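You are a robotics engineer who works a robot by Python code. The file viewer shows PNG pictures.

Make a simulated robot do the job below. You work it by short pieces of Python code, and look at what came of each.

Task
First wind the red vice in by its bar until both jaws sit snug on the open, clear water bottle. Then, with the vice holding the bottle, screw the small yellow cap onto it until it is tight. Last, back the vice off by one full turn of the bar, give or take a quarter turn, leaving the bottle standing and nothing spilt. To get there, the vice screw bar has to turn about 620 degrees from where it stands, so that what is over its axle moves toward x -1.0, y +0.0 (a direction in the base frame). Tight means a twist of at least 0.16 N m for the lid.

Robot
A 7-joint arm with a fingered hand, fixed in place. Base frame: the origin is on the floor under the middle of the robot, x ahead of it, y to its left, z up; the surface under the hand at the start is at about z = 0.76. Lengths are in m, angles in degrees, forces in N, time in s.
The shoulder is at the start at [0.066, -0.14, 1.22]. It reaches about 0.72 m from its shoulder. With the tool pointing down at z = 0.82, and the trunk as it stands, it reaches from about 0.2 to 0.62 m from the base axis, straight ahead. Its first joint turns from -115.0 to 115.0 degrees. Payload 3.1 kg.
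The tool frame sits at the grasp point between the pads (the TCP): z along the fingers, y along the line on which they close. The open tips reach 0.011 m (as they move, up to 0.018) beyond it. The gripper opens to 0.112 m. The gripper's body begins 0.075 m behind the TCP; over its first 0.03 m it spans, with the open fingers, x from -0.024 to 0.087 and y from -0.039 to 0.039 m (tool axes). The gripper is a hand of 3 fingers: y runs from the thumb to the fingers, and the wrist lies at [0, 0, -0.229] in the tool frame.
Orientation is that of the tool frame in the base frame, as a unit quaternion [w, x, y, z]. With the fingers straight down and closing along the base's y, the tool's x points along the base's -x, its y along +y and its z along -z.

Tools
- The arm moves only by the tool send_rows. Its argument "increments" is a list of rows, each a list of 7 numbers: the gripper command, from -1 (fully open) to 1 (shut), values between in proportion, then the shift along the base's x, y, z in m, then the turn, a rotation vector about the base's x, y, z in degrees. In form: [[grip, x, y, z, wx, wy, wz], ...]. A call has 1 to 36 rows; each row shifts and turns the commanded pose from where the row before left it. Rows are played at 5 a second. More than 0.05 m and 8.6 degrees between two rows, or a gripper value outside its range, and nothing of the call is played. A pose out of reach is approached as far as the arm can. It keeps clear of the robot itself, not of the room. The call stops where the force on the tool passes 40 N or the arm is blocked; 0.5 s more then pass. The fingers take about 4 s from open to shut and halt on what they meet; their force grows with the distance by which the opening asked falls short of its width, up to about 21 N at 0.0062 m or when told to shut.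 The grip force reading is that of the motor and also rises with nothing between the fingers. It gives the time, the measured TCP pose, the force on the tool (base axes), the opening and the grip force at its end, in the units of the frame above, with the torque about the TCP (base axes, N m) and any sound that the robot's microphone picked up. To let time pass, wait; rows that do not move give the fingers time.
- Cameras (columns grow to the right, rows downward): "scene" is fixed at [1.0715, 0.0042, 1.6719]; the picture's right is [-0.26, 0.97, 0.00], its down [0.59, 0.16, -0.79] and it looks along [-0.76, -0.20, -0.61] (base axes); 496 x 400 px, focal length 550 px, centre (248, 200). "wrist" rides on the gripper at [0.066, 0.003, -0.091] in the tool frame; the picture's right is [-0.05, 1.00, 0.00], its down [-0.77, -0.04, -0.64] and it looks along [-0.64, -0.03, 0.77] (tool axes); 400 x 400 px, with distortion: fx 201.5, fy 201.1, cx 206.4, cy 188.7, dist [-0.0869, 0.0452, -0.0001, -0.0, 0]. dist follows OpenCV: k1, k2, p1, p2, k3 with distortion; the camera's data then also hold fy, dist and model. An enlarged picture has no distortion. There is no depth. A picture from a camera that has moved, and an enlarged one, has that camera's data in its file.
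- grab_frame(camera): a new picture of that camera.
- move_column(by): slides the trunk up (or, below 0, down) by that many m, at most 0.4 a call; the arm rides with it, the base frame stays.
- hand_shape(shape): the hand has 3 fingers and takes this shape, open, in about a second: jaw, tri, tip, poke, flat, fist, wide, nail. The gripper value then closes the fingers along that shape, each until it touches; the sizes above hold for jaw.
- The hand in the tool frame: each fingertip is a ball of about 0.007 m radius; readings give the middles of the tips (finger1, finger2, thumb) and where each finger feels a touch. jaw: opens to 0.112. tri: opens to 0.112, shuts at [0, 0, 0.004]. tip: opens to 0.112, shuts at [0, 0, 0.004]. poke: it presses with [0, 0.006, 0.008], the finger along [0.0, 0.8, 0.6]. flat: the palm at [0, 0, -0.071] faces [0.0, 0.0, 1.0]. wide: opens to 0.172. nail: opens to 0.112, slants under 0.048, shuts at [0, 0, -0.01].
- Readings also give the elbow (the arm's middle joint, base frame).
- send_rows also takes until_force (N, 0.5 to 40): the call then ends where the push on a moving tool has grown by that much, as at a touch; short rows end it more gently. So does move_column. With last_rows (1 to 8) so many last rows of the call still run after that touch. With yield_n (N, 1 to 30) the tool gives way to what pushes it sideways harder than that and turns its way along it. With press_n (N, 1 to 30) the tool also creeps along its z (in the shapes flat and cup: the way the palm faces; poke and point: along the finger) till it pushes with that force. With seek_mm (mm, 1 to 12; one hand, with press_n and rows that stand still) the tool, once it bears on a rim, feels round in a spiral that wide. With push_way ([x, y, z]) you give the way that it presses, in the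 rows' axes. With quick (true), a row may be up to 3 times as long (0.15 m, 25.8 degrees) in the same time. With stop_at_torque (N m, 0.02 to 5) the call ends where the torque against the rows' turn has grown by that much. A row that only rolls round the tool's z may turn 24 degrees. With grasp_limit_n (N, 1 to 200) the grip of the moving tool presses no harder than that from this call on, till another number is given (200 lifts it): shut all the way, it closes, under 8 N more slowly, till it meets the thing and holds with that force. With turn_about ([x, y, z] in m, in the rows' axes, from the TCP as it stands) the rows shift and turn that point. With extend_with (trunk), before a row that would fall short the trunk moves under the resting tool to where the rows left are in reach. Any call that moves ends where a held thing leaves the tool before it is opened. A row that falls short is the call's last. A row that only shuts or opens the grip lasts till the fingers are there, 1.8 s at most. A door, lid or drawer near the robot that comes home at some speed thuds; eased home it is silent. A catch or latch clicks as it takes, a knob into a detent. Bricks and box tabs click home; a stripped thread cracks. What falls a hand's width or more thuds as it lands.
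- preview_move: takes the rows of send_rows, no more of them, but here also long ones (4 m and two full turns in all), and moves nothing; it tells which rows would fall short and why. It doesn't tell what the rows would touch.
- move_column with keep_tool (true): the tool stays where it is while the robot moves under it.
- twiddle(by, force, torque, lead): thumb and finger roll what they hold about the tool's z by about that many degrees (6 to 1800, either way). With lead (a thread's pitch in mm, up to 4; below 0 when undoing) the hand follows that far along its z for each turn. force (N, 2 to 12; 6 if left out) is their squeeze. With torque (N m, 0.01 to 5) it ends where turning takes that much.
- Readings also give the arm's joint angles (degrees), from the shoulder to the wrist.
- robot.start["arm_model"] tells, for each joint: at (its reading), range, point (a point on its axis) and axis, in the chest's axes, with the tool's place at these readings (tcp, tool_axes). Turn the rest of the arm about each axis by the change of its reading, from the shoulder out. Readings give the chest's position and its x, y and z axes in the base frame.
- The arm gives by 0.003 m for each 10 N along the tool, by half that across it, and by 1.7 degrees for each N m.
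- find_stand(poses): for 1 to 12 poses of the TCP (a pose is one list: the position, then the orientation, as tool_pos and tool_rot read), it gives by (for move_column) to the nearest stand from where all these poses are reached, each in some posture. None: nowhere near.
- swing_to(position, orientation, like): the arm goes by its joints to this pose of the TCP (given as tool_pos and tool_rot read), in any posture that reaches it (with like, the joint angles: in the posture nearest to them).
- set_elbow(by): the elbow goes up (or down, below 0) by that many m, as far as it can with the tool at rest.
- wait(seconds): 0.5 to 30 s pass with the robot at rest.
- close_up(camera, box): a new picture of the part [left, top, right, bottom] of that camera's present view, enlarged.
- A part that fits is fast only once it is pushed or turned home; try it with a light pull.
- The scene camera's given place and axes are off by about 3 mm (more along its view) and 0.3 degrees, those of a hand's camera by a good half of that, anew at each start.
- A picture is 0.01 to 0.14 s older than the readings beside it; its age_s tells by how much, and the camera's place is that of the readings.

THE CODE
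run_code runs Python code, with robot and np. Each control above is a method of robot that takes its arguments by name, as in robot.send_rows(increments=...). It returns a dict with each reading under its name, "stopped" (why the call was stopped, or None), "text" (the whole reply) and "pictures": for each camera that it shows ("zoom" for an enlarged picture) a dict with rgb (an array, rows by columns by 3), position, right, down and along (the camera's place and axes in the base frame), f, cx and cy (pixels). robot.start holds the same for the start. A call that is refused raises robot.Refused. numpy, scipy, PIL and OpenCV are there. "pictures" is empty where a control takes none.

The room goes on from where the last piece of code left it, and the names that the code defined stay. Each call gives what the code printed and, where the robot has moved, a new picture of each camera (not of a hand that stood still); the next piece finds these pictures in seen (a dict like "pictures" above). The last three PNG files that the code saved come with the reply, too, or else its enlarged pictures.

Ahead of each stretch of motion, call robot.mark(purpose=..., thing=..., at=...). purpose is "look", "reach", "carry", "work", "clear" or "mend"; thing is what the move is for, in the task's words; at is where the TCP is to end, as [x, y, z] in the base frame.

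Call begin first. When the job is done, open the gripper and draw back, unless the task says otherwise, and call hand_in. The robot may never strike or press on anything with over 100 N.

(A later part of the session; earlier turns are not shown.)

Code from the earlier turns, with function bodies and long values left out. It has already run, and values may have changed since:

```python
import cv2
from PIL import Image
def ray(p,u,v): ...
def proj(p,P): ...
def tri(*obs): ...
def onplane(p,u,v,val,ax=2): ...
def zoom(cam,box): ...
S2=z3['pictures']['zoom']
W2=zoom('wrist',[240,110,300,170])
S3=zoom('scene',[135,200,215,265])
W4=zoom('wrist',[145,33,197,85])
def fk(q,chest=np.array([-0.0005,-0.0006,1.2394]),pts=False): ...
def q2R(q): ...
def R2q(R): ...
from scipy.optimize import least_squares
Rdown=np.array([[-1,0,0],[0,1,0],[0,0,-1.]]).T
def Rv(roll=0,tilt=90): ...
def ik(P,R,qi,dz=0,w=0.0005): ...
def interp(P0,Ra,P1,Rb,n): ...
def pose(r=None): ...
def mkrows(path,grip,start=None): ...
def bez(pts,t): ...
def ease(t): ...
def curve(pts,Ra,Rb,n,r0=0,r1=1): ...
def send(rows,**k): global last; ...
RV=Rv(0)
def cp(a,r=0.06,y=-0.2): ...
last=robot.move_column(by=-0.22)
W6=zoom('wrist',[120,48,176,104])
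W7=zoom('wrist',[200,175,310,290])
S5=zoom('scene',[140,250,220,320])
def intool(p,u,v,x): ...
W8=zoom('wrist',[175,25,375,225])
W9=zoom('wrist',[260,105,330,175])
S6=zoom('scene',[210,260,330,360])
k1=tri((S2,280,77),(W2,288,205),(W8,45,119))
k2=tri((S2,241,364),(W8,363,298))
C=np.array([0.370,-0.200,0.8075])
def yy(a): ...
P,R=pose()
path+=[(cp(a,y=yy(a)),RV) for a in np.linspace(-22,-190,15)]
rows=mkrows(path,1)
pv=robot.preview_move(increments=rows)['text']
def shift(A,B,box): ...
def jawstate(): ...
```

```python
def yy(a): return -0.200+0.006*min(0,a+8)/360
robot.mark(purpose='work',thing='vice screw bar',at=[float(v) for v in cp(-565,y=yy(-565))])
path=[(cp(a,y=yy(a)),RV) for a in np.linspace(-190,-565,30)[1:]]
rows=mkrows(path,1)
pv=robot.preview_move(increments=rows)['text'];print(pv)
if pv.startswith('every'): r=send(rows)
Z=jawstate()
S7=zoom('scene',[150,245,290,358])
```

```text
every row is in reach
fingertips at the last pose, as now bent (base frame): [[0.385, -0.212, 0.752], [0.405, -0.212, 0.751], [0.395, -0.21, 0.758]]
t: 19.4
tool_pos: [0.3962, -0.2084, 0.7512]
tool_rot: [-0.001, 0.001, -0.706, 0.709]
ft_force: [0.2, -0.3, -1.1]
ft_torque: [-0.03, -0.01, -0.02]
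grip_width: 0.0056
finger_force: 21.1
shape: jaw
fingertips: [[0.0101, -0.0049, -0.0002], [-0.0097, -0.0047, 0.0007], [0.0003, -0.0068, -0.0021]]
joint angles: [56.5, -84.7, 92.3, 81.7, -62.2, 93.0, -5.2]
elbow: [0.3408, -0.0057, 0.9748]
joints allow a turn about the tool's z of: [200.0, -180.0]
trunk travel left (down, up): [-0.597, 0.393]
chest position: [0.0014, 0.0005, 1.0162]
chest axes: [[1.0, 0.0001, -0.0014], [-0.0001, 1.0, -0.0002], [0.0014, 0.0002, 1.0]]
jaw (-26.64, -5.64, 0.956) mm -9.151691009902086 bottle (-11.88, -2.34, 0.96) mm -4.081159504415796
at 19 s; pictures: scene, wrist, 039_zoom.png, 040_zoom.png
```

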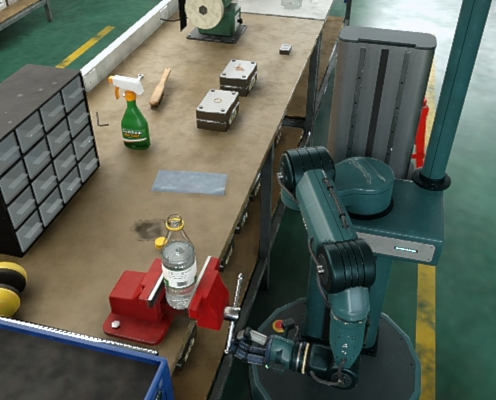

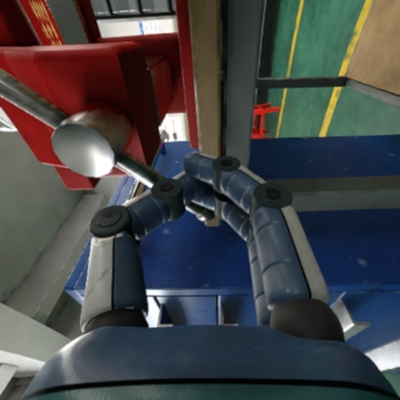

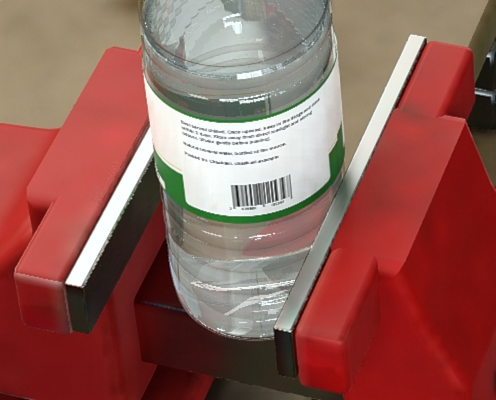

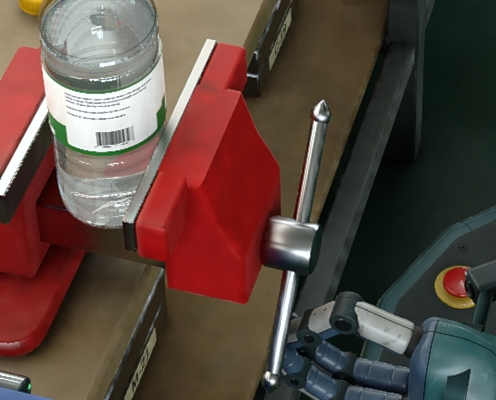

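```python
def barang(p,a,b,y):
    A=onplane(p,*a,y,1);B=onplane(p,*b,y,1);return np.degrees(np.arctan2(A[0]-B[0],A[2]-B[2]))
print('bar',barang(S7,(321,111),(271,381),-0.211))
def yy(a): return -0.203+0.006*min(0,a+8)/360
def ang(P): return np.degrees(np.arctan2(P[0]-C[0],P[2]-C[2]))
robot.mark(purpose='work',thing='vice screw bar',at=[float(v) for v in cp(-630,y=yy(-630))])
path=[(cp(a,y=yy(a)),RV) for a in np.arange(-569,-627,-4)]
r=send(mkrows(path,1),until_force=5)
print('tcp angle',ang(pose()[0])-720)
Z=jawstate()
S7=zoom('scene',[150,245,290,358])
```

```text
bar -45.27507104491669
t: 20.5
tool_pos: [0.3963, -0.2114, 0.7539]
tool_rot: [-0.002, 0.002, -0.706, 0.709]
ft_force: [-0.1, -0.1, -0.6]
ft_torque: [0.0, 0.01, -0.04]
grip_width: 0.0016
finger_force: 20.6
shape: jaw
fingertips: [[0.0092, -0.0041, 0.0006], [-0.0097, -0.0047, 0.0007], [-0.0002, -0.0051, -0.0013]]
joint angles: [56.9, -84.5, 91.5, 82.7, -62.9, 93.0, -5.1]
elbow: [0.3442, -0.0092, 0.9764]
joints allow a turn about the tool's z of: [210.0, -180.0]
trunk travel left (down, up): [-0.593, 0.397]
chest position: [0.0011, 0.0005, 1.0162]
chest axes: [[1.0, -0.0001, -0.0012], [0.0001, 1.0, -0.0004], [0.0012, 0.0004, 1.0]]
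stopped in row 3: the force on the tool changed by as much as was asked; the commanded pose now lies on the row's line, as far along as the tool got
tcp angle -566.1358773348757
jaw (-27.2, -6.08, 0.958) mm -9.344068898999128 bottle (-11.87, -2.34, 0.96) mm -4.077724184967634
at 21 s; pictures: scene, wrist, 043_zoom.png, 044_zoom.png
```

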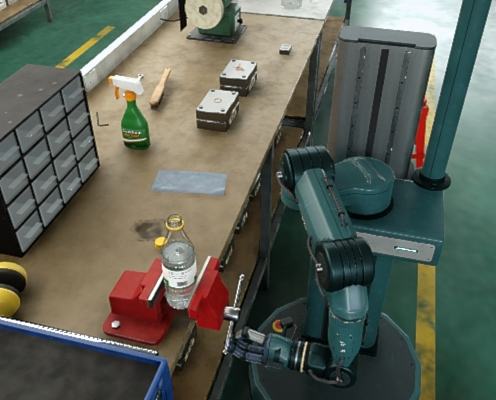

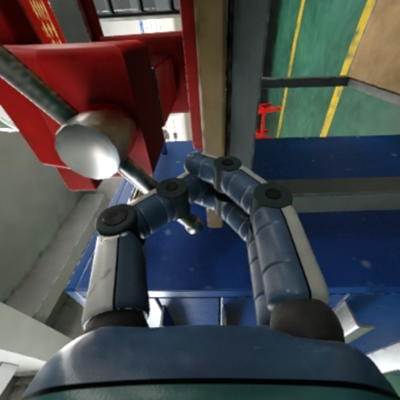

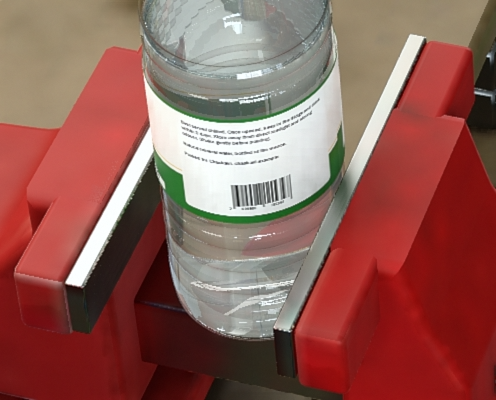

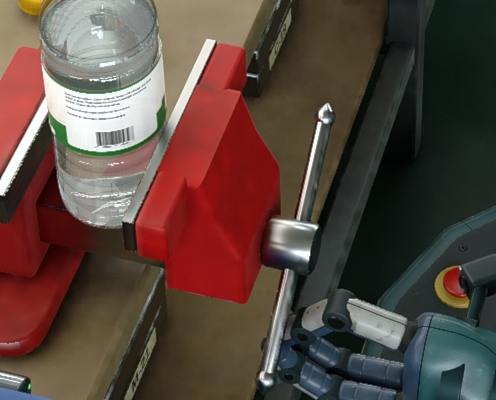

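```python
print('bar',barang(S7,(326,115),(265,379),-0.211))
def tang(p,uv,c):
    o,d=ray(p,*uv);n=np.array([-d[1],d[0]]);n/=np.linalg.norm(n);return float(n@(np.array(c)-o[:2]))
c0=[0.3685,-0.3135]
print('W7',tang(W7,(107,190),c0),tang(W7,(257,205),c0),tang(W7,(113,260),c0),tang(W7,(273,250),c0))
print('S5',tang(S5,(160,100),c0),tang(S5,(355,120),c0))
Image.fromarray(W7['rgb']).resize((1000,1000),Image.LANCZOS).save('a.png')
Z1=zoom('scene',[150,270,210,318])
Image.fromarray(Z1['rgb']).resize((992,800),Image.LANCZOS).save('b.png')
W10=zoom('wrist',[130,130,260,260])
Image.fromarray(W10['rgb']).resize((800,800),Image.LANCZOS).save('c.png')
```

```text
bar -58.650534429897284
W7 0.03159494076280563 -0.03078841347450597 0.03230207038213835 -0.03141794510300467
S5 -0.034136815916243415 0.03043231295987456
at 21 s; pictures: a.png, b.png, c.png
```

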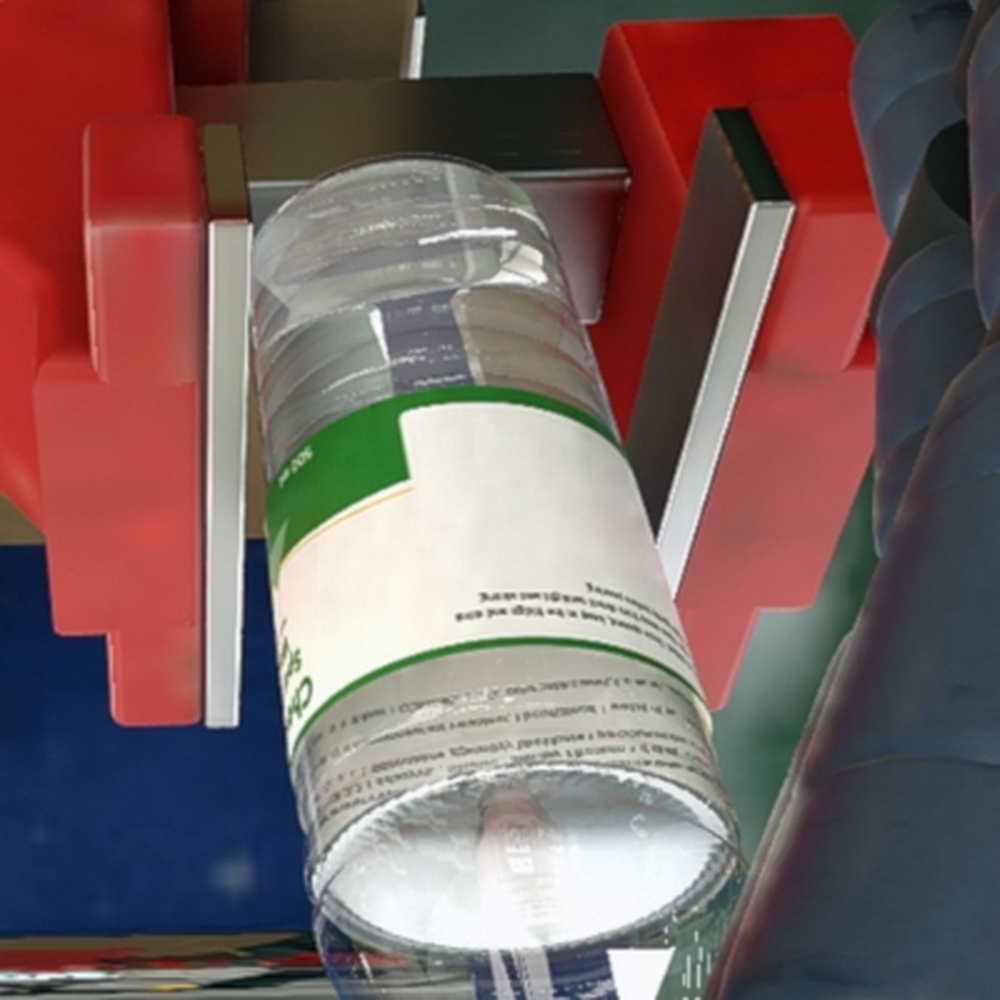

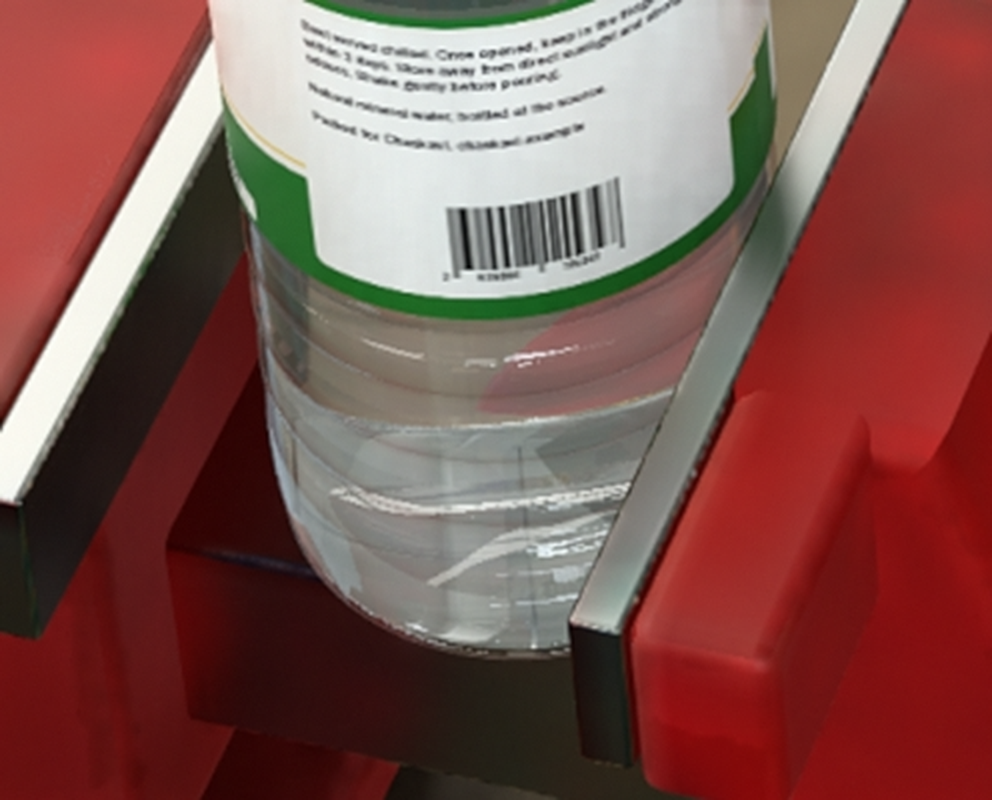

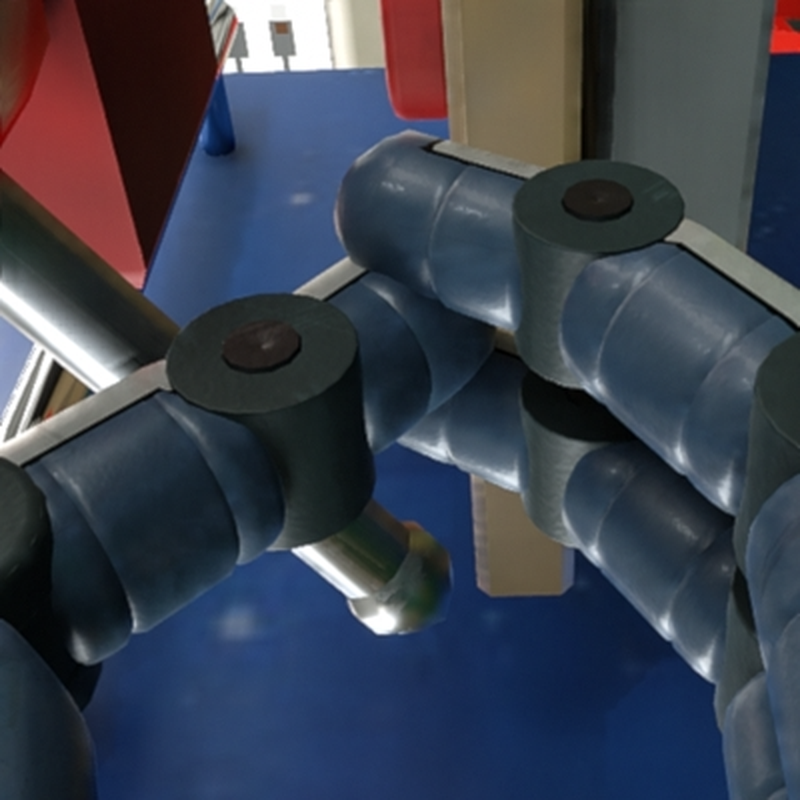

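```python
path=[(cp(a,y=yy(a)),RV) for a in np.arange(-570,-623,-4)]
r=send(mkrows(path,1),until_force=8)
print('tcp angle',ang(pose()[0])-720)
Z=jawstate()
S7=zoom('scene',[150,245,290,358])
```

```text
t: 23.8
tool_pos: [0.4283, -0.2128, 0.7997]
tool_rot: [0.002, 0.0, -0.707, 0.707]
ft_force: [-1.2, 0.0, 0.2]
ft_torque: [-0.01, 0.0, 0.02]
grip_width: 0.004
finger_force: 18.4
shape: jaw
fingertips: [[0.0096, -0.0033, 0.0023], [-0.0102, -0.0017, 0.0024], [-0.0005, -0.0071, -0.0005]]
joint angles: [57.0, -81.2, 82.3, 84.9, -66.1, 95.2, -11.8]
elbow: [0.3533, -0.0223, 1.0157]
joints allow a turn about the tool's z of: [220.0, -180.0]
trunk travel left (down, up): [-0.593, 0.397]
chest position: [0.0013, 0.0006, 1.0163]
chest axes: [[1.0, 0.0, -0.0013], [0.0, 1.0, -0.0004], [0.0013, 0.0004, 1.0]]
tcp angle -622.3796086140369
jaw (-29.91, -6.33, 0.955) mm -10.275040469450879 bottle (-11.87, -2.33, 0.96) mm -4.077724184967634
at 24 s; pictures: scene, wrist, 049_zoom.png, 050_zoom.png
```

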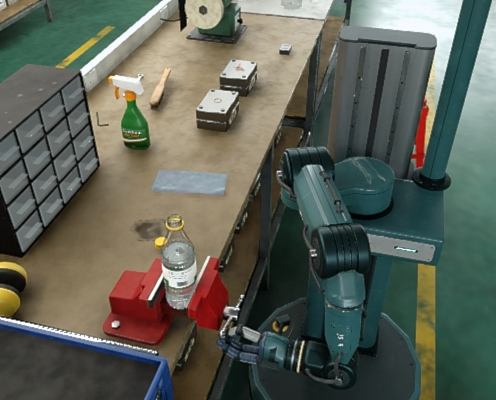

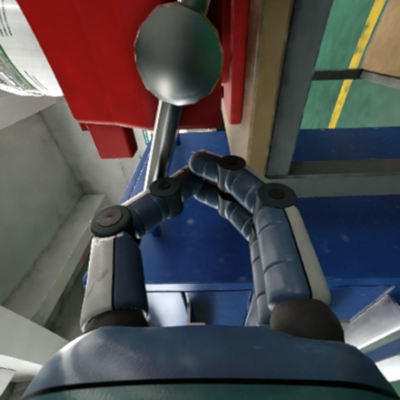

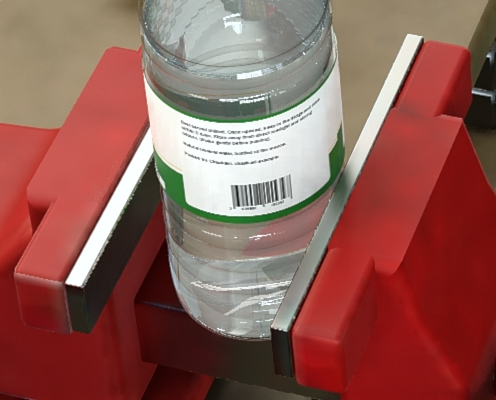

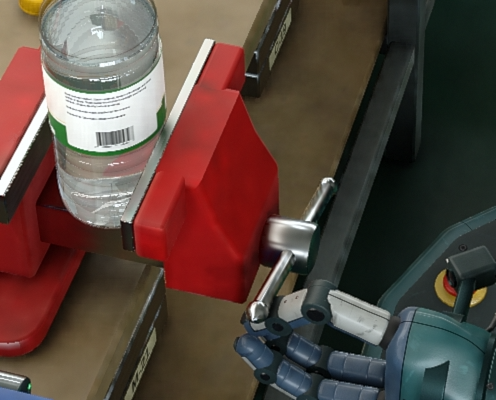

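```python
print('bar',barang(S7,(258,311),(328,186),-0.212))
robot.mark(purpose='work',thing='vice screw bar',at=[float(v) for v in cp(-645,y=yy(-645))])
path=[(cp(a,y=yy(a)),RV) for a in np.arange(-625,-646,-2.5)]
r=send(mkrows(path,1)+[[1,0,0,0,0,0,0]]*2,until_force=6)
print('tcp angle',ang(pose()[0])-720)
Z=jawstate()
S7=zoom('scene',[150,245,290,358])
```

```text
bar 69.68822379771379
t: 26.5
tool_pos: [0.4287, -0.2142, 0.822]
tool_rot: [0.001, 0.003, 0.707, -0.707]
ft_force: [-0.5, 1.9, -1.1]
mean force: [-0.47, 1.8, -2.05]
ft_torque: [-0.02, -0.03, 0.0]
grip_width: 0.0046
finger_force: 21.1
shape: jaw
fingertips: [[0.0114, 0.0, 0.0033], [-0.0105, 0.0, 0.0028], [-0.0005, -0.0107, 0.0009]]
touch: [-, -, [0.0002, -0.0268, -0.0081]]
joint angles: [58.3, -82.6, 77.3, 88.7, -66.2, 95.7, -12.5]
elbow: [0.3511, -0.0223, 1.0365]
joints allow a turn about the tool's z of: [230.0, -170.0]
trunk travel left (down, up): [-0.593, 0.397]
chest position: [0.0012, 0.0008, 1.0162]
chest axes: [[1.0, 0.0, -0.0013], [0.0, 1.0, -0.0006], [0.0013, 0.0006, 1.0]]
tcp angle -643.8753652478817
jaw (-30.61, -6.6, 0.955) mm -10.51551283082218 bottle (-11.87, -2.33, 0.96) mm -4.077724184967634
at 27 s; pictures: scene, wrist, 053_zoom.png, 054_zoom.png
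```

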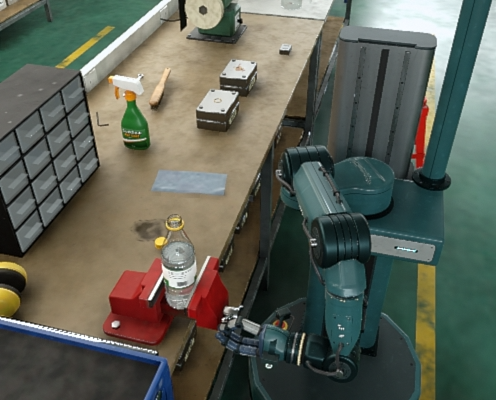

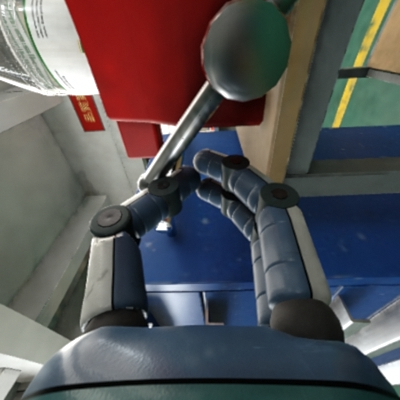

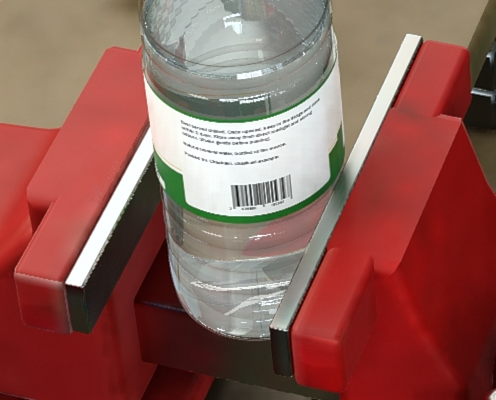

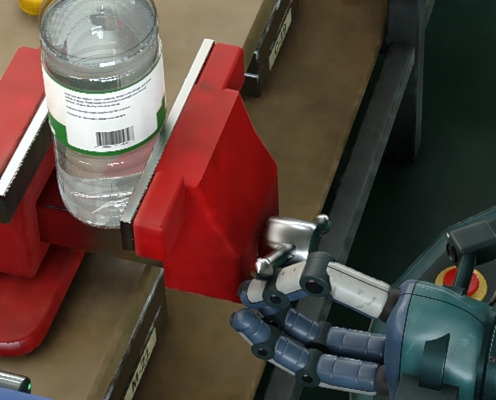

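```python
print('bar',barang(S7,(263,267),(322,224),-0.212))
path=[(cp(a,y=yy(a)),RV) for a in np.arange(-646,-655,-2)]
r=send(mkrows(path,1)+[[1,0,0,0,0,0,0]]*4,until_force=4)
print('tcp angle',ang(pose()[0])-720)
Z=jawstate()
S7=zoom('scene',[150,245,290,358])
```

```text
bar 50.91056056456665
t: 29.0
tool_pos: [0.4243, -0.2142, 0.8335]
tool_rot: [-0.001, -0.002, 0.708, -0.706]
ft_force: [-0.2, 0.1, 0.2]
mean force: [-0.17, 1.06, -1.15]
ft_torque: [-0.03, -0.01, 0.02]
grip_width: 0.0018
finger_force: 3.1
shape: jaw
fingertips: [[0.0095, -0.0022, 0.0019], [-0.0095, -0.0023, 0.0023], [0.0003, -0.0065, 0.0006]]
joint angles: [59.4, -84.1, 74.6, 91.8, -66.1, 95.5, -12.5]
elbow: [0.3441, -0.023, 1.0489]
joints allow a turn about the tool's z of: [230.0, -170.0]
trunk travel left (down, up): [-0.593, 0.397]
chest position: [0.0012, 0.0005, 1.0162]
chest axes: [[1.0, -0.0001, -0.0013], [0.0001, 1.0, -0.0003], [0.0013, 0.0003, 1.0]]
tcp angle -655.5860952408045
jaw (-31.1, -6.86, 0.958) mm -10.683843483782091 bottle (-11.87, -2.34, 0.96) mm -4.077724184967634
at 29 s; pictures: scene, wrist, 057_zoom.png, 058_zoom.png
```

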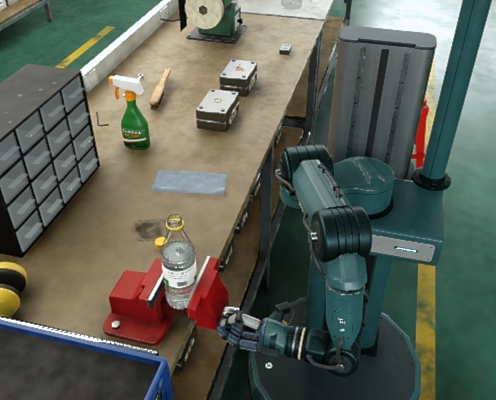

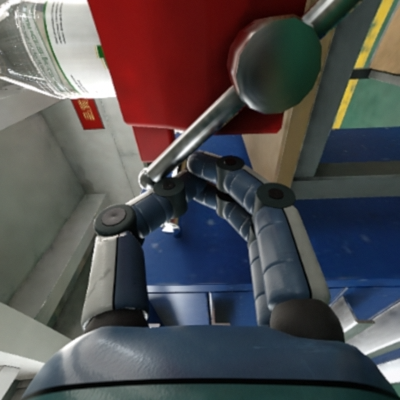

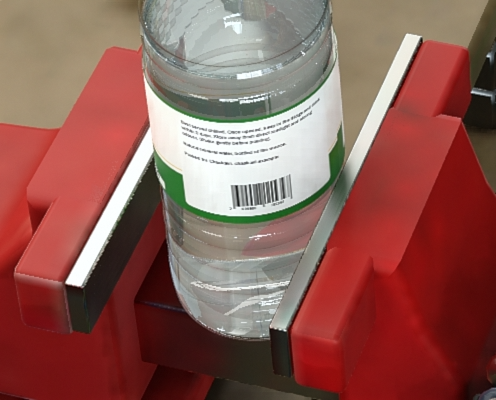

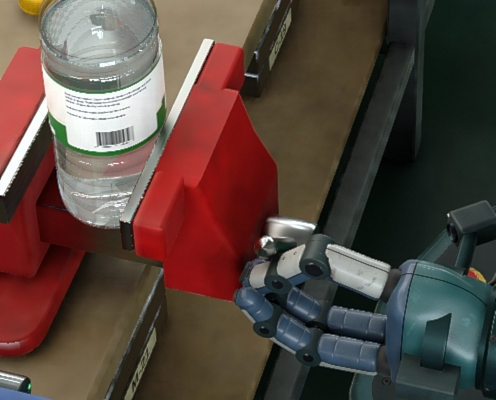

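```python
Zprev=Z
robot.mark(purpose='work',thing='vice screw bar',at=[float(v) for v in cp(-680,y=yy(-680))])
path=[(cp(a,y=yy(a)),RV) for a in np.arange(-658,-681,-2.75)]
r=send(mkrows(path,1)+[[1,0,0,0,0,0,0]]*3,until_force=4)
print('tcp angle',ang(pose()[0])-720)
Z=jawstate()
S7=zoom('scene',[150,245,290,358])
```

```text
t: 31.9
tool_pos: [0.4126, -0.2138, 0.8553]
tool_rot: [0.002, 0.001, 0.709, -0.706]
ft_force: [1.7, -0.8, -1.4]
mean force: [1.34, -0.8, -1.16]
ft_torque: [0.01, 0.0, 0.03]
grip_width: 0.0
finger_force: 3.1
shape: jaw
fingertips: [[0.0095, -0.0035, 0.0019], [-0.0093, -0.0027, 0.0013], [-0.0006, -0.0042, 0.0002]]
joint angles: [63.6, -89.6, 69.4, 96.6, -64.8, 95.9, -12.4]
elbow: [0.3317, -0.024, 1.0671]
joints allow a turn about the tool's z of: [210.0, -180.0]
trunk travel left (down, up): [-0.593, 0.397]
chest position: [0.0014, 0.0002, 1.0162]
chest axes: [[1.0, 0.0, -0.0015], [0.0, 1.0, 0.0], [0.0015, 0.0, 1.0]]
tcp angle -678.292147112996
jaw (-32.03, -7.0, 0.963) mm -11.003328192461105 bottle (-11.87, -2.33, 0.96) mm -4.077724184967634
at 32 s; pictures: scene, wrist, 061_zoom.png, 062_zoom.png
```

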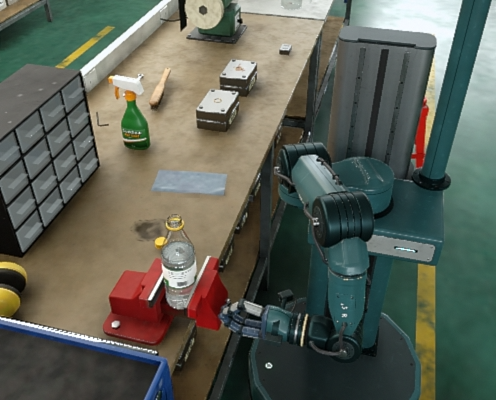

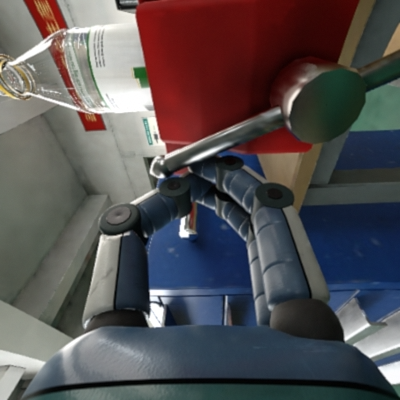

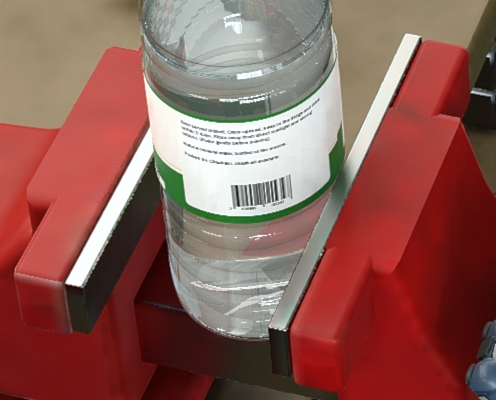

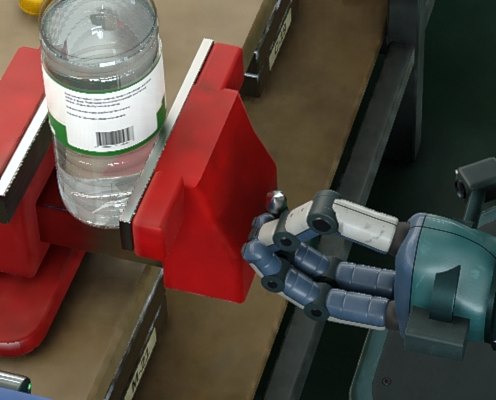

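```python
robot.mark(purpose='work',thing='vice screw bar',at=[float(v) for v in cp(-725,y=yy(-725))])
path=[(cp(a,y=yy(a)),RV) for a in np.arange(-682,-727,-3)]
r=send(mkrows(path,1)+[[1,0,0,0,0,0,0]]*3,until_force=4)
print('tcp angle',ang(pose()[0])-720)
Z=jawstate()
S7=zoom('scene',[150,245,290,358])
```

```text
t: 34.5
tool_pos: [0.3813, -0.2135, 0.8621]
tool_rot: [0.005, 0.001, -0.707, 0.707]
ft_force: [0.4, 0.8, 0.0]
ft_torque: [0.02, 0.01, 0.0]
grip_width: 0.0024
finger_force: 2.6
shape: jaw
fingertips: [[0.0096, 0.0, 0.0025], [-0.0103, -0.0001, 0.0031], [0.0002, -0.0092, 0.0022]]
joint angles: [65.9, -94.1, 66.1, 103.8, -61.8, 94.8, -9.3]
elbow: [0.3211, -0.0188, 1.0827]
joints allow a turn about the tool's z of: [200.0, -180.0]
trunk travel left (down, up): [-0.593, 0.397]
chest position: [0.0009, 0.0004, 1.0162]
chest axes: [[1.0, -0.0002, -0.001], [0.0002, 1.0, -0.0003], [0.001, 0.0003, 1.0]]
stopped in row 11: the force on the tool changed by as much as was asked; the commanded pose now lies on the row's line, as far along as the tool got
tcp angle -708.3071608766779
jaw (-33.65, -6.97, 0.954) mm -11.559849943063258 bottle (-12.04, -2.41, 0.959) mm -4.136124615586378
at 35 s; pictures: scene, wrist, 065_zoom.png, 066_zoom.png
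```

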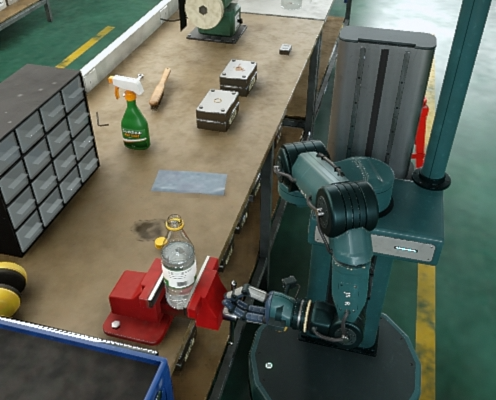

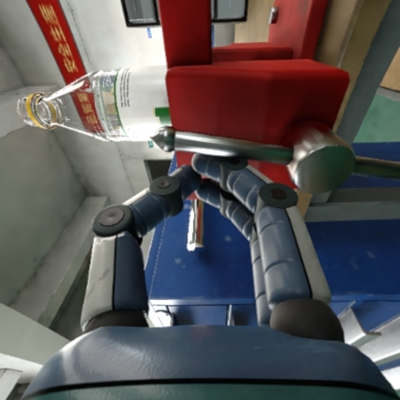

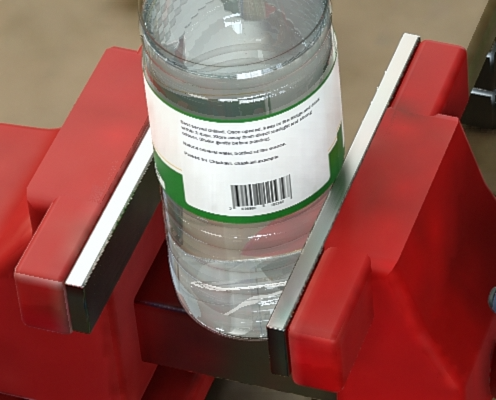

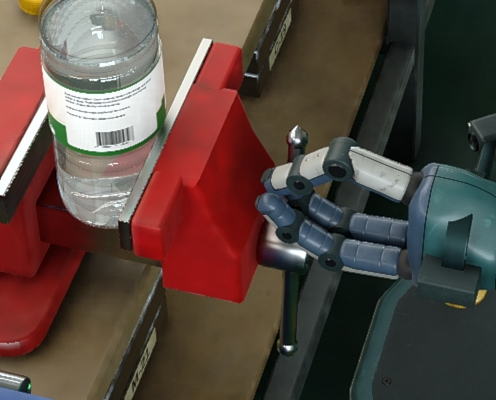

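```python
print('bar',barang(S7,(297,136),(287,346),-0.2135))
path=[(cp(a,r=0.058,y=yy(a)),RV) for a in np.arange(-710,-723,-1.5)]
r=send(mkrows(path,1)+[[1,0,0,0,0,0,0]]*3,until_force=6)
print('tcp angle',ang(pose()[0])-720)
Z=jawstate()
S7=zoom('scene',[150,245,290,358])
```

```text
bar -11.428683511980207
t: 36.7
tool_pos: [0.3771, -0.2141, 0.8679]
tool_rot: [-0.003, 0.0, -0.705, 0.71]
ft_force: [1.8, 2.4, 0.8]
ft_torque: [0.01, 0.02, -0.06]
grip_width: 0.0032
finger_force: 2.9
shape: jaw
fingertips: [[0.0099, -0.0022, 0.0033], [-0.0103, -0.0001, 0.0031], [0.0003, -0.0115, 0.0019]]
touch: [[0.0168, 0.0148, -0.0052], -, -]
joint angles: [66.6, -95.4, 65.0, 105.9, -61.8, 94.6, -7.6]
elbow: [0.3157, -0.0164, 1.0827]
joints allow a turn about the tool's z of: [200.0, -180.0]
trunk travel left (down, up): [-0.593, 0.397]
chest position: [0.001, 0.0009, 1.0162]
chest axes: [[1.0, -0.0001, -0.0012], [0.0001, 1.0, -0.0007], [0.0012, 0.0007, 1.0]]
stopped in row 8: the force on the tool changed by as much as was asked; the commanded pose now lies on the row's line, as far along as the tool got
tcp angle -713.2956671095665
jaw (-33.84, -7.17, 0.955) mm -11.625121012578328 bottle (-12.13, -2.45, 0.955) mm -4.167042490619831
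at 37 s; pictures: scene, wrist, 069_zoom.png, 070_zoom.png
```

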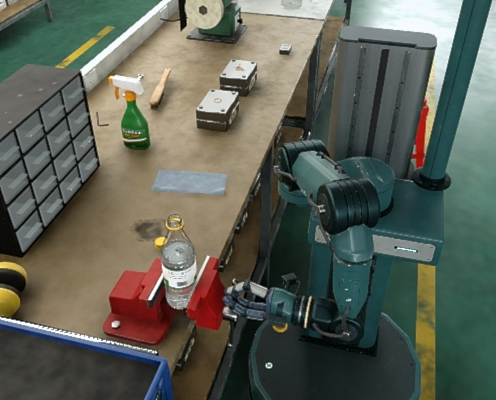

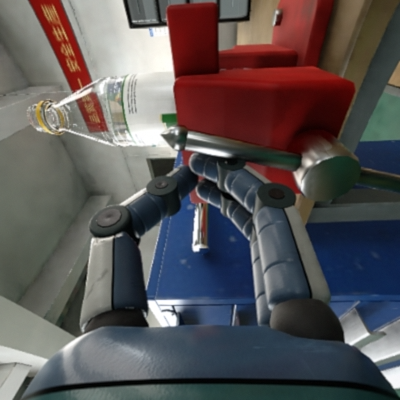

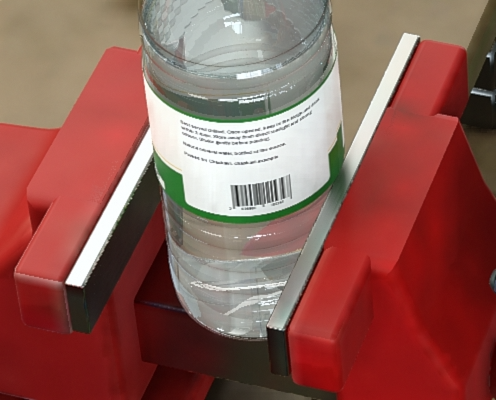

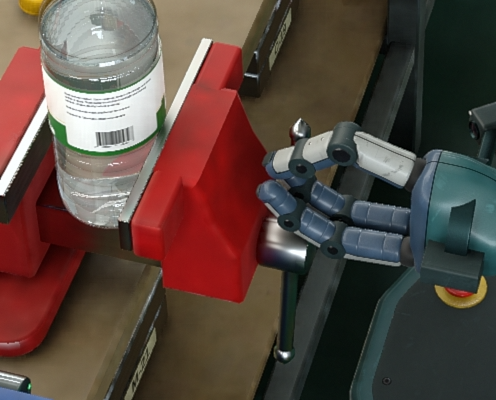

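```python
bar_snug=barang(S7,(300,130),(283,355),-0.2135);print('bar',bar_snug)
Zsnug=Z
W11=zoom('wrist',[15,80,85,150])
S8=zoom('scene',[150,200,205,244])
P,R=pose()
capxy=np.array([0.169,-0.449])
pre=np.array([capxy[0],capxy[1]-0.001,0.825])
P1=P+[0.004,0.04,0.002]
path=[(P+[0.002,0.006,0],RV),(P+[0.004,0.021,0],RV),(P1,RV)]
path+=curve([P1,P1+[0,0.09,0.04],[0.2,-0.12,0.98],[0.2,-0.36,0.97],pre+[0,0,0.08],pre],RV,Rdown,26,0.05,0.8)
def gcmd(w): return 1-2*w/0.112
grips=[1,1,1,1]+[gcmd(0.056)]*(len(path)-4)
rows=mkrows(path,grips)
print(np.abs(np.array(rows)).max(0))
for Pp,Rp in path[::2]: print(Pp,Rp[:,2])
print(robot.preview_move(increments=rows)['text'])
```

```text
bar -16.97826547051457
[1.     0.0172 0.0282 0.0123 5.7588 0.2429 0.2429]
[ 0.3791 -0.2081  0.8679] [ 0. -1. -0.]
[ 0.3811 -0.1741  0.8699] [ 0. -1. -0.]
[ 0.3775 -0.1558  0.8798] [ 0.     -0.9995 -0.0312]
[ 0.3639 -0.1408  0.8939] [ 0.     -0.9888 -0.1492]
[ 0.3396 -0.1365  0.9106] [ 0.     -0.9541 -0.2995]
[ 0.3076 -0.1487  0.927 ] [ 0.     -0.885  -0.4656]
[ 0.2733 -0.1794  0.9398] [ 0.     -0.7776 -0.6287]
[ 0.2417 -0.2259  0.946 ] [ 0.     -0.6365 -0.7713]
[ 0.2163 -0.2812  0.9436] [ 0.     -0.474  -0.8805]
[ 0.1977 -0.3365  0.9324] [ 0.     -0.3076 -0.9515]
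[ 0.1851 -0.3839  0.914 ] [ 0.     -0.1561 -0.9877]
[ 0.1769 -0.4183  0.8908] [ 0.     -0.0361 -0.9993]
[ 0.172  -0.4389  0.8662] [ 0.  0. -1.]
[ 0.1696 -0.448   0.8434] [ 0.  0. -1.]
[ 0.169 -0.45   0.825] [ 0.  0. -1.]
every row is in reach
fingertips at the last pose, as now bent (base frame): [[0.158, -0.453, 0.821], [0.178, -0.451, 0.821], [0.168, -0.462, 0.822]]
at 37 s; pictures: scene, wrist, 072_zoom.png, 073_zoom.png
```

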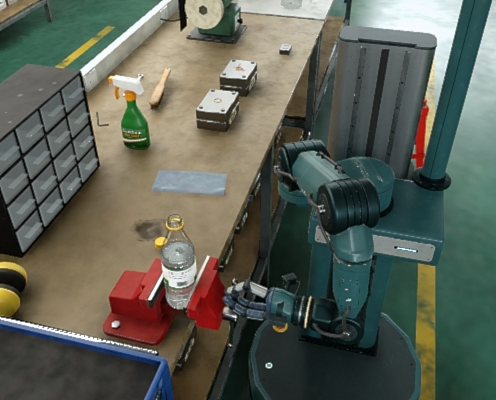

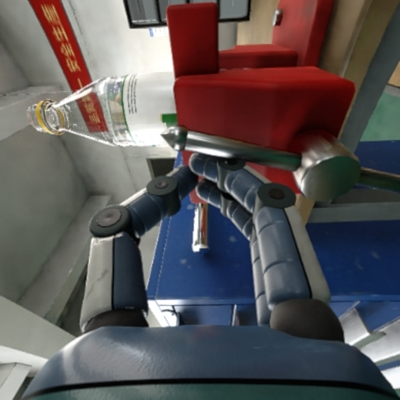

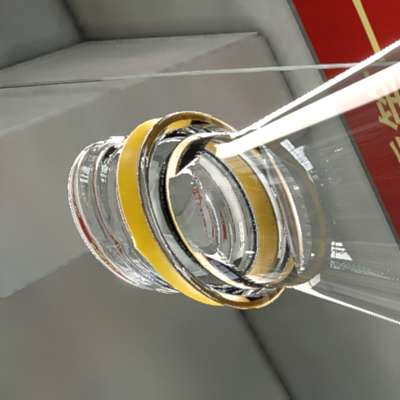

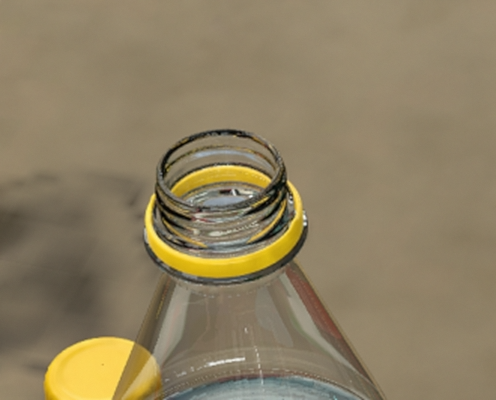

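```python
robot.mark(purpose='reach',thing='small yellow cap',at=[0.169,-0.45,0.775])
r=send(rows)
Wc=r['pictures'].get('wrist') or robot.grab_frame(camera='wrist')['pictures']['wrist']
uv=proj(Wc,[0.169,-0.449,0.779]);print(uv)
W12=zoom('wrist',[int(uv[0]-40),int(uv[1]-40),int(uv[0]+40),int(uv[1]+40)])
Z=jawstate()
S9=zoom('scene',[190,260,280,360])
```

```text
t: 43.5
tool_pos: [0.1674, -0.4495, 0.8251]
tool_rot: [0.001, 0.001, 1.0, 0.001]
ft_force: [0.8, -1.2, 0.0]
ft_torque: [-0.01, 0.01, 0.04]
grip_width: 0.0554
finger_force: 0.0
shape: jaw
fingertips: [[0.0103, 0.0338, 0.0049], [-0.0102, 0.035, 0.0042], [0.0001, -0.035, 0.0032]]
joint angles: [99.3, -32.2, 33.0, 103.4, 0.1, 43.7, -157.1]
elbow: [0.0975, -0.2828, 1.1935]
joints allow a turn about the tool's z of: [350.0, -10.0]
trunk travel left (down, up): [-0.593, 0.397]
chest position: [-0.0005, -0.0012, 1.0153]
chest axes: [[1.0, 0.0, 0.0005], [0.0, 1.0, 0.0016], [-0.0005, -0.0016, 1.0]]
[206.7956 142.2321]
jaw (-33.86, -7.17, 0.952) mm -11.631991651474648 bottle (-12.13, -2.45, 0.955) mm -4.167042490619831
at 44 s; pictures: scene, wrist, 078_zoom.png, 079_zoom.png, 080_zoom.png
```

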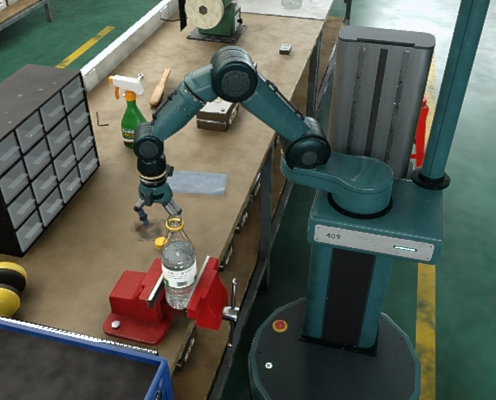

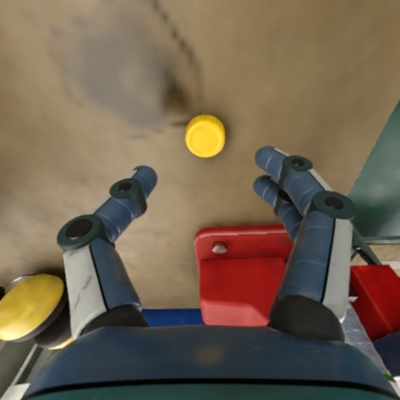

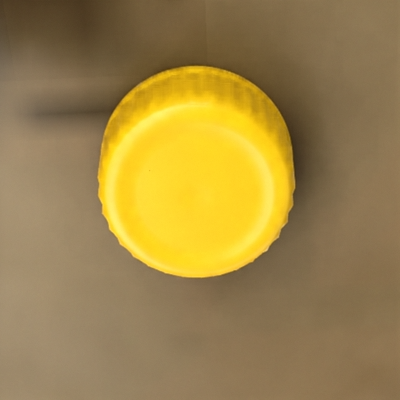

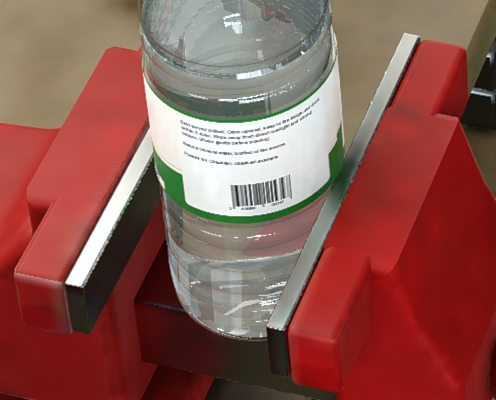

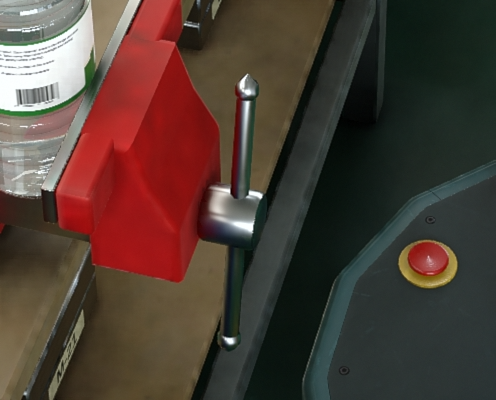

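```python
print('bar',barang(S9,(247,87),(229,341),-0.2135))
print(tri((W12,194,192),(S3,163,253)),tri((W12,194,192),(W6,195,208)),tri((W12,194,192),(W6,195,208),(W4,198,196),(S3,163,253)))
def ymask(p):
    h=cv2.cvtColor(p['rgb'],cv2.COLOR_RGB2HSV)
    return ((h[...,0]>15)&(h[...,0]<35)&(h[...,1]>150)&(h[...,2]>110)).astype(np.uint8)
def contour(p):
    cs,_=cv2.findContours(ymask(p),cv2.RETR_EXTERNAL,cv2.CHAIN_APPROX_NONE)
    return max(cs,key=cv2.contourArea)[:,0,:].astype(float)
def circ(c,r,z,n=72):
    a=np.linspace(0,2*np.pi,n,endpoint=False);return np.c_[c[0]+r*np.cos(a),c[1]+r*np.sin(a),np.full(n,z)]
def res(x,ps):
    out=[]
    for p,c in ps:
        pts=np.vstack([circ(x,x[4],x[2]),circ(x,x[4],x[3]-0.0015),circ(x,x[4]-0.0015,x[3])])
        hull=cv2.convexHull(proj(p,pts).astype(np.float32))
        sc=np.linalg.norm(np.array(p['position'])-pts[0])/p['f']*1000
        out+=[cv2.pointPolygonTest(hull,(float(u),float(v)),True)*sc for u,v in c[::6]]
    return np.array(out)
cS=contour(S3);
m=ymask(S3);m[:215]=0;m[:,180:]=0
cs,_=cv2.findContours(m,cv2.RETR_EXTERNAL,cv2.CHAIN_APPROX_NONE);cS=max(cs,key=cv2.contourArea)[:,0,:].astype(float);cS=cS[cS[:,0]<174]
for ps in ([(W12,contour(W12)),(W6,contour(W6))],[(W12,contour(W12)),(S3,cS)],[(W12,contour(W12)),(W6,contour(W6)),(W4,contour(W4)),(S3,cS)]):
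    s=least_squares(res,[0.168,-0.449,0.765,0.78,0.015],args=(ps,),diff_step=1e-4,x_scale=1e-3);print(s.x,np.std(s.fun))
```

```text
bar -15.964598386004262
(array([ 0.1681, -0.4517,  0.778 ]), [0.0014, 0.0014]) (array([ 0.1709, -0.4509,  0.7716]), [0.0004, 0.0004]) (array([ 0.169 , -0.4503,  0.7781]), [0.0014, 0.0014, 0.0015, 0.0024])
[ 0.1713 -0.4504  0.7583  0.7713  0.0157] 0.23147344322346988
[ 0.1681 -0.4506  0.7664  0.7779  0.0154] 0.9558850888700777
[ 0.1695 -0.4495  0.7655  0.7762  0.0156] 1.273903719209929
at 44 s; pictures: none, as the robot has not moved
```

```python
P,R=pose()
tx,ty=0.1700,-0.4512
zs=[0.812,0.80,0.79,0.783,0.779,0.777,0.775,0.7735,0.772,0.7705,0.769,0.7675,0.766]
path=[(np.array([tx,ty,z]),Rdown) for z in zs]
g=gcmd(0.046)
rows=mkrows(path,g)+[[g,0,0,0.0018,0,0,0]]
r=send(rows,until_force=3.5,last_rows=1)
W13=zoom('wrist',[150,120,270,240])
S10=zoom('scene',[130,215,190,263])
```

```text
t: 47.7
tool_pos: [0.1716, -0.4531, 0.7753]
tool_rot: [0.001, 0.001, 1.0, 0.001]
ft_force: [-0.4, 0.0, 0.0]
ft_torque: [-0.03, -0.02, -0.02]
grip_width: 0.0458
finger_force: 0.1
shape: jaw
fingertips: [[0.0098, 0.0294, 0.0035], [-0.0103, 0.029, 0.0038], [0.0, -0.031, 0.0027]]
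joint angles: [98.5, -31.3, 41.8, 102.7, 0.1, 35.5, -157.3]
elbow: [0.1098, -0.3063, 1.1712]
joints allow a turn about the tool's z of: [350.0, -10.0]
a touch in row 11; it went on from row 14
trunk travel left (down, up): [-0.593, 0.397]
chest position: [-0.0004, -0.0013, 1.0153]
chest axes: [[1.0, 0.0, 0.0005], [0.0, 1.0, 0.0017], [-0.0005, -0.0017, 1.0]]
at 48 s; pictures: scene, wrist, 083_zoom.png, 084_zoom.png
```

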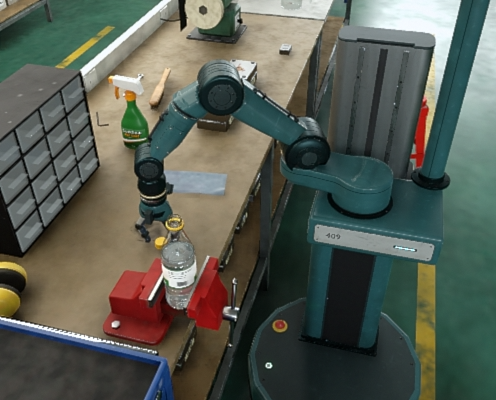

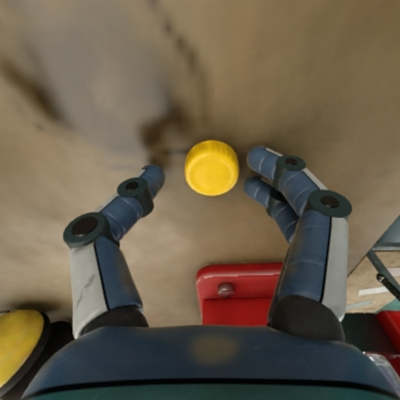

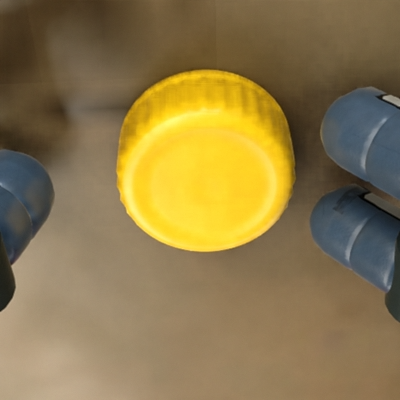

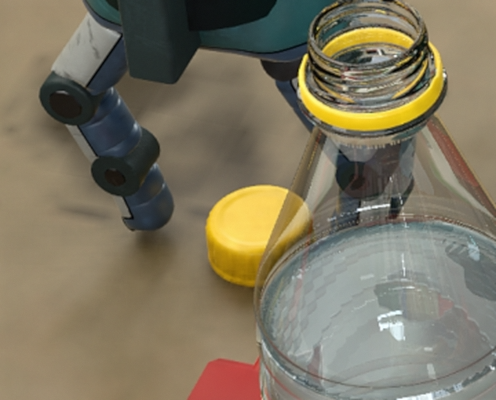

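```python
for ps in ([(W12,contour(W12)),(W13,contour(W13))],[(W12,contour(W12)),(W13,contour(W13)),(W6,contour(W6))]):
    s=least_squares(res,[0.168,-0.449,0.765,0.78,0.015],args=(ps,),diff_step=1e-4,x_scale=1e-3);print(s.x,np.std(s.fun))
for zb in(0.76,0.762):
    s=least_squares(lambda x:res([x[0],x[1],zb,x[2],x[3]],[(W13,contour(W13))]),[0.168,-0.449,0.775,0.015],diff_step=1e-4,x_scale=1e-3);print(zb,s.x,np.std(s.fun))
P,R=pose()
im=W13['rgb'].copy()
for t in last['fingertips']:
    X=P+R@np.array(t);uv=proj(W13,X);rr=0.007*W13['f']/((X-W13['position'])@W13['along'])
    cv2.circle(im,tuple(int(round(v)) for v in uv),int(rr),(255,0,0),1)
Image.fromarray(im).resize((800,800)).save('a.png')
```

```text
[ 0.1677 -0.4499  0.7659  0.7785  0.0149] 0.2841791331291387
[ 0.1709 -0.45    0.7601  0.7735  0.0155] 0.45249346390661155
0.76 [ 0.1713 -0.4496  0.7736  0.0156] 0.21920616970777482
0.762 [ 0.17   -0.4496  0.7754  0.0153] 0.21505023910456827
at 48 s; pictures: a.png
```

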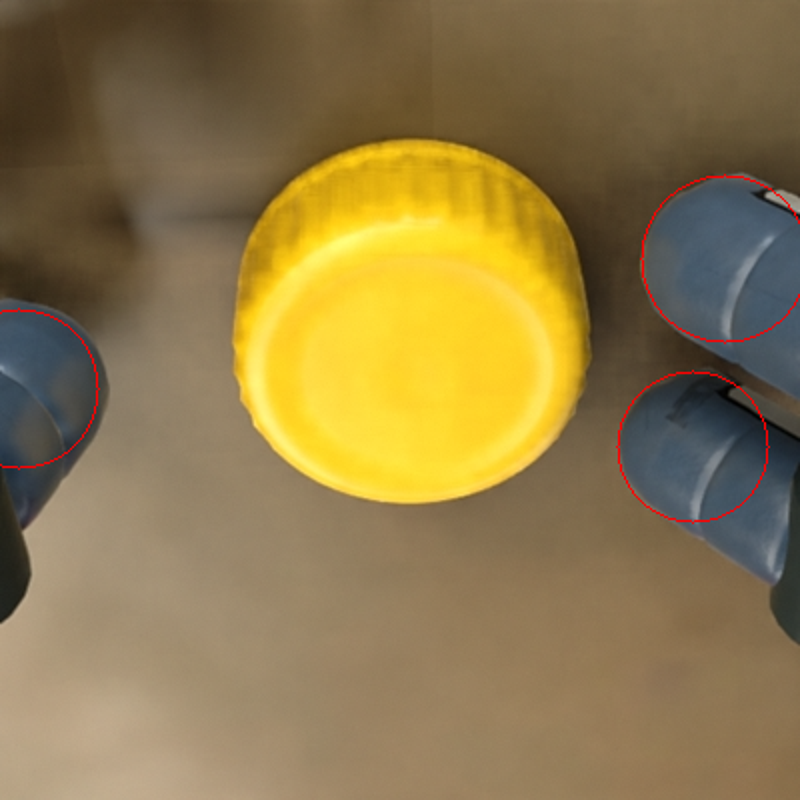

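```python
g=gcmd(0.042)
rows=[[g,-0.0005,0.0014,-0.0012,0,0,0],[g,-0.0005,0.0014,-0.0012,0,0,0],[1,0,0,0,0,0,0],[1,0,0,0,0,0,0],[1,0,0,0,0,0,0]]
r=send(rows,grasp_limit_n=14)
W14=zoom('wrist',[145,115,265,235])
S10=zoom('scene',[130,215,190,263])
```

```text
t: 49.9
tool_pos: [0.1691, -0.4512, 0.7715]
tool_rot: [0.001, 0.001, 1.0, 0.001]
ft_force: [-0.7, 0.1, 0.6]
mean force: [-0.14, 0.07, 0.49]
ft_torque: [-0.03, 0.03, 0.01]
grip_width: 0.0244
finger_force: 14.2
shape: jaw
fingertips: [[0.0099, 0.0178, 0.004], [-0.0101, 0.019, 0.004], [-0.0003, -0.019, 0.0034]]
touch: [[0.0089, 0.0157, 0.0041], [-0.0073, 0.0147, 0.0047], [0.0002, -0.0145, 0.0031]]
joint angles: [98.7, -31.7, 41.7, 103.8, 0.1, 34.5, -157.1]
elbow: [0.1073, -0.306, 1.1715]
joints allow a turn about the tool's z of: [350.0, -10.0]
trunk travel left (down, up): [-0.593, 0.397]
chest position: [-0.0005, -0.0012, 1.0153]
chest axes: [[1.0, 0.0, 0.0006], [0.0, 1.0, 0.0016], [-0.0006, -0.0016, 1.0]]
at 50 s; pictures: scene, wrist, 087_zoom.png, 088_zoom.png
```

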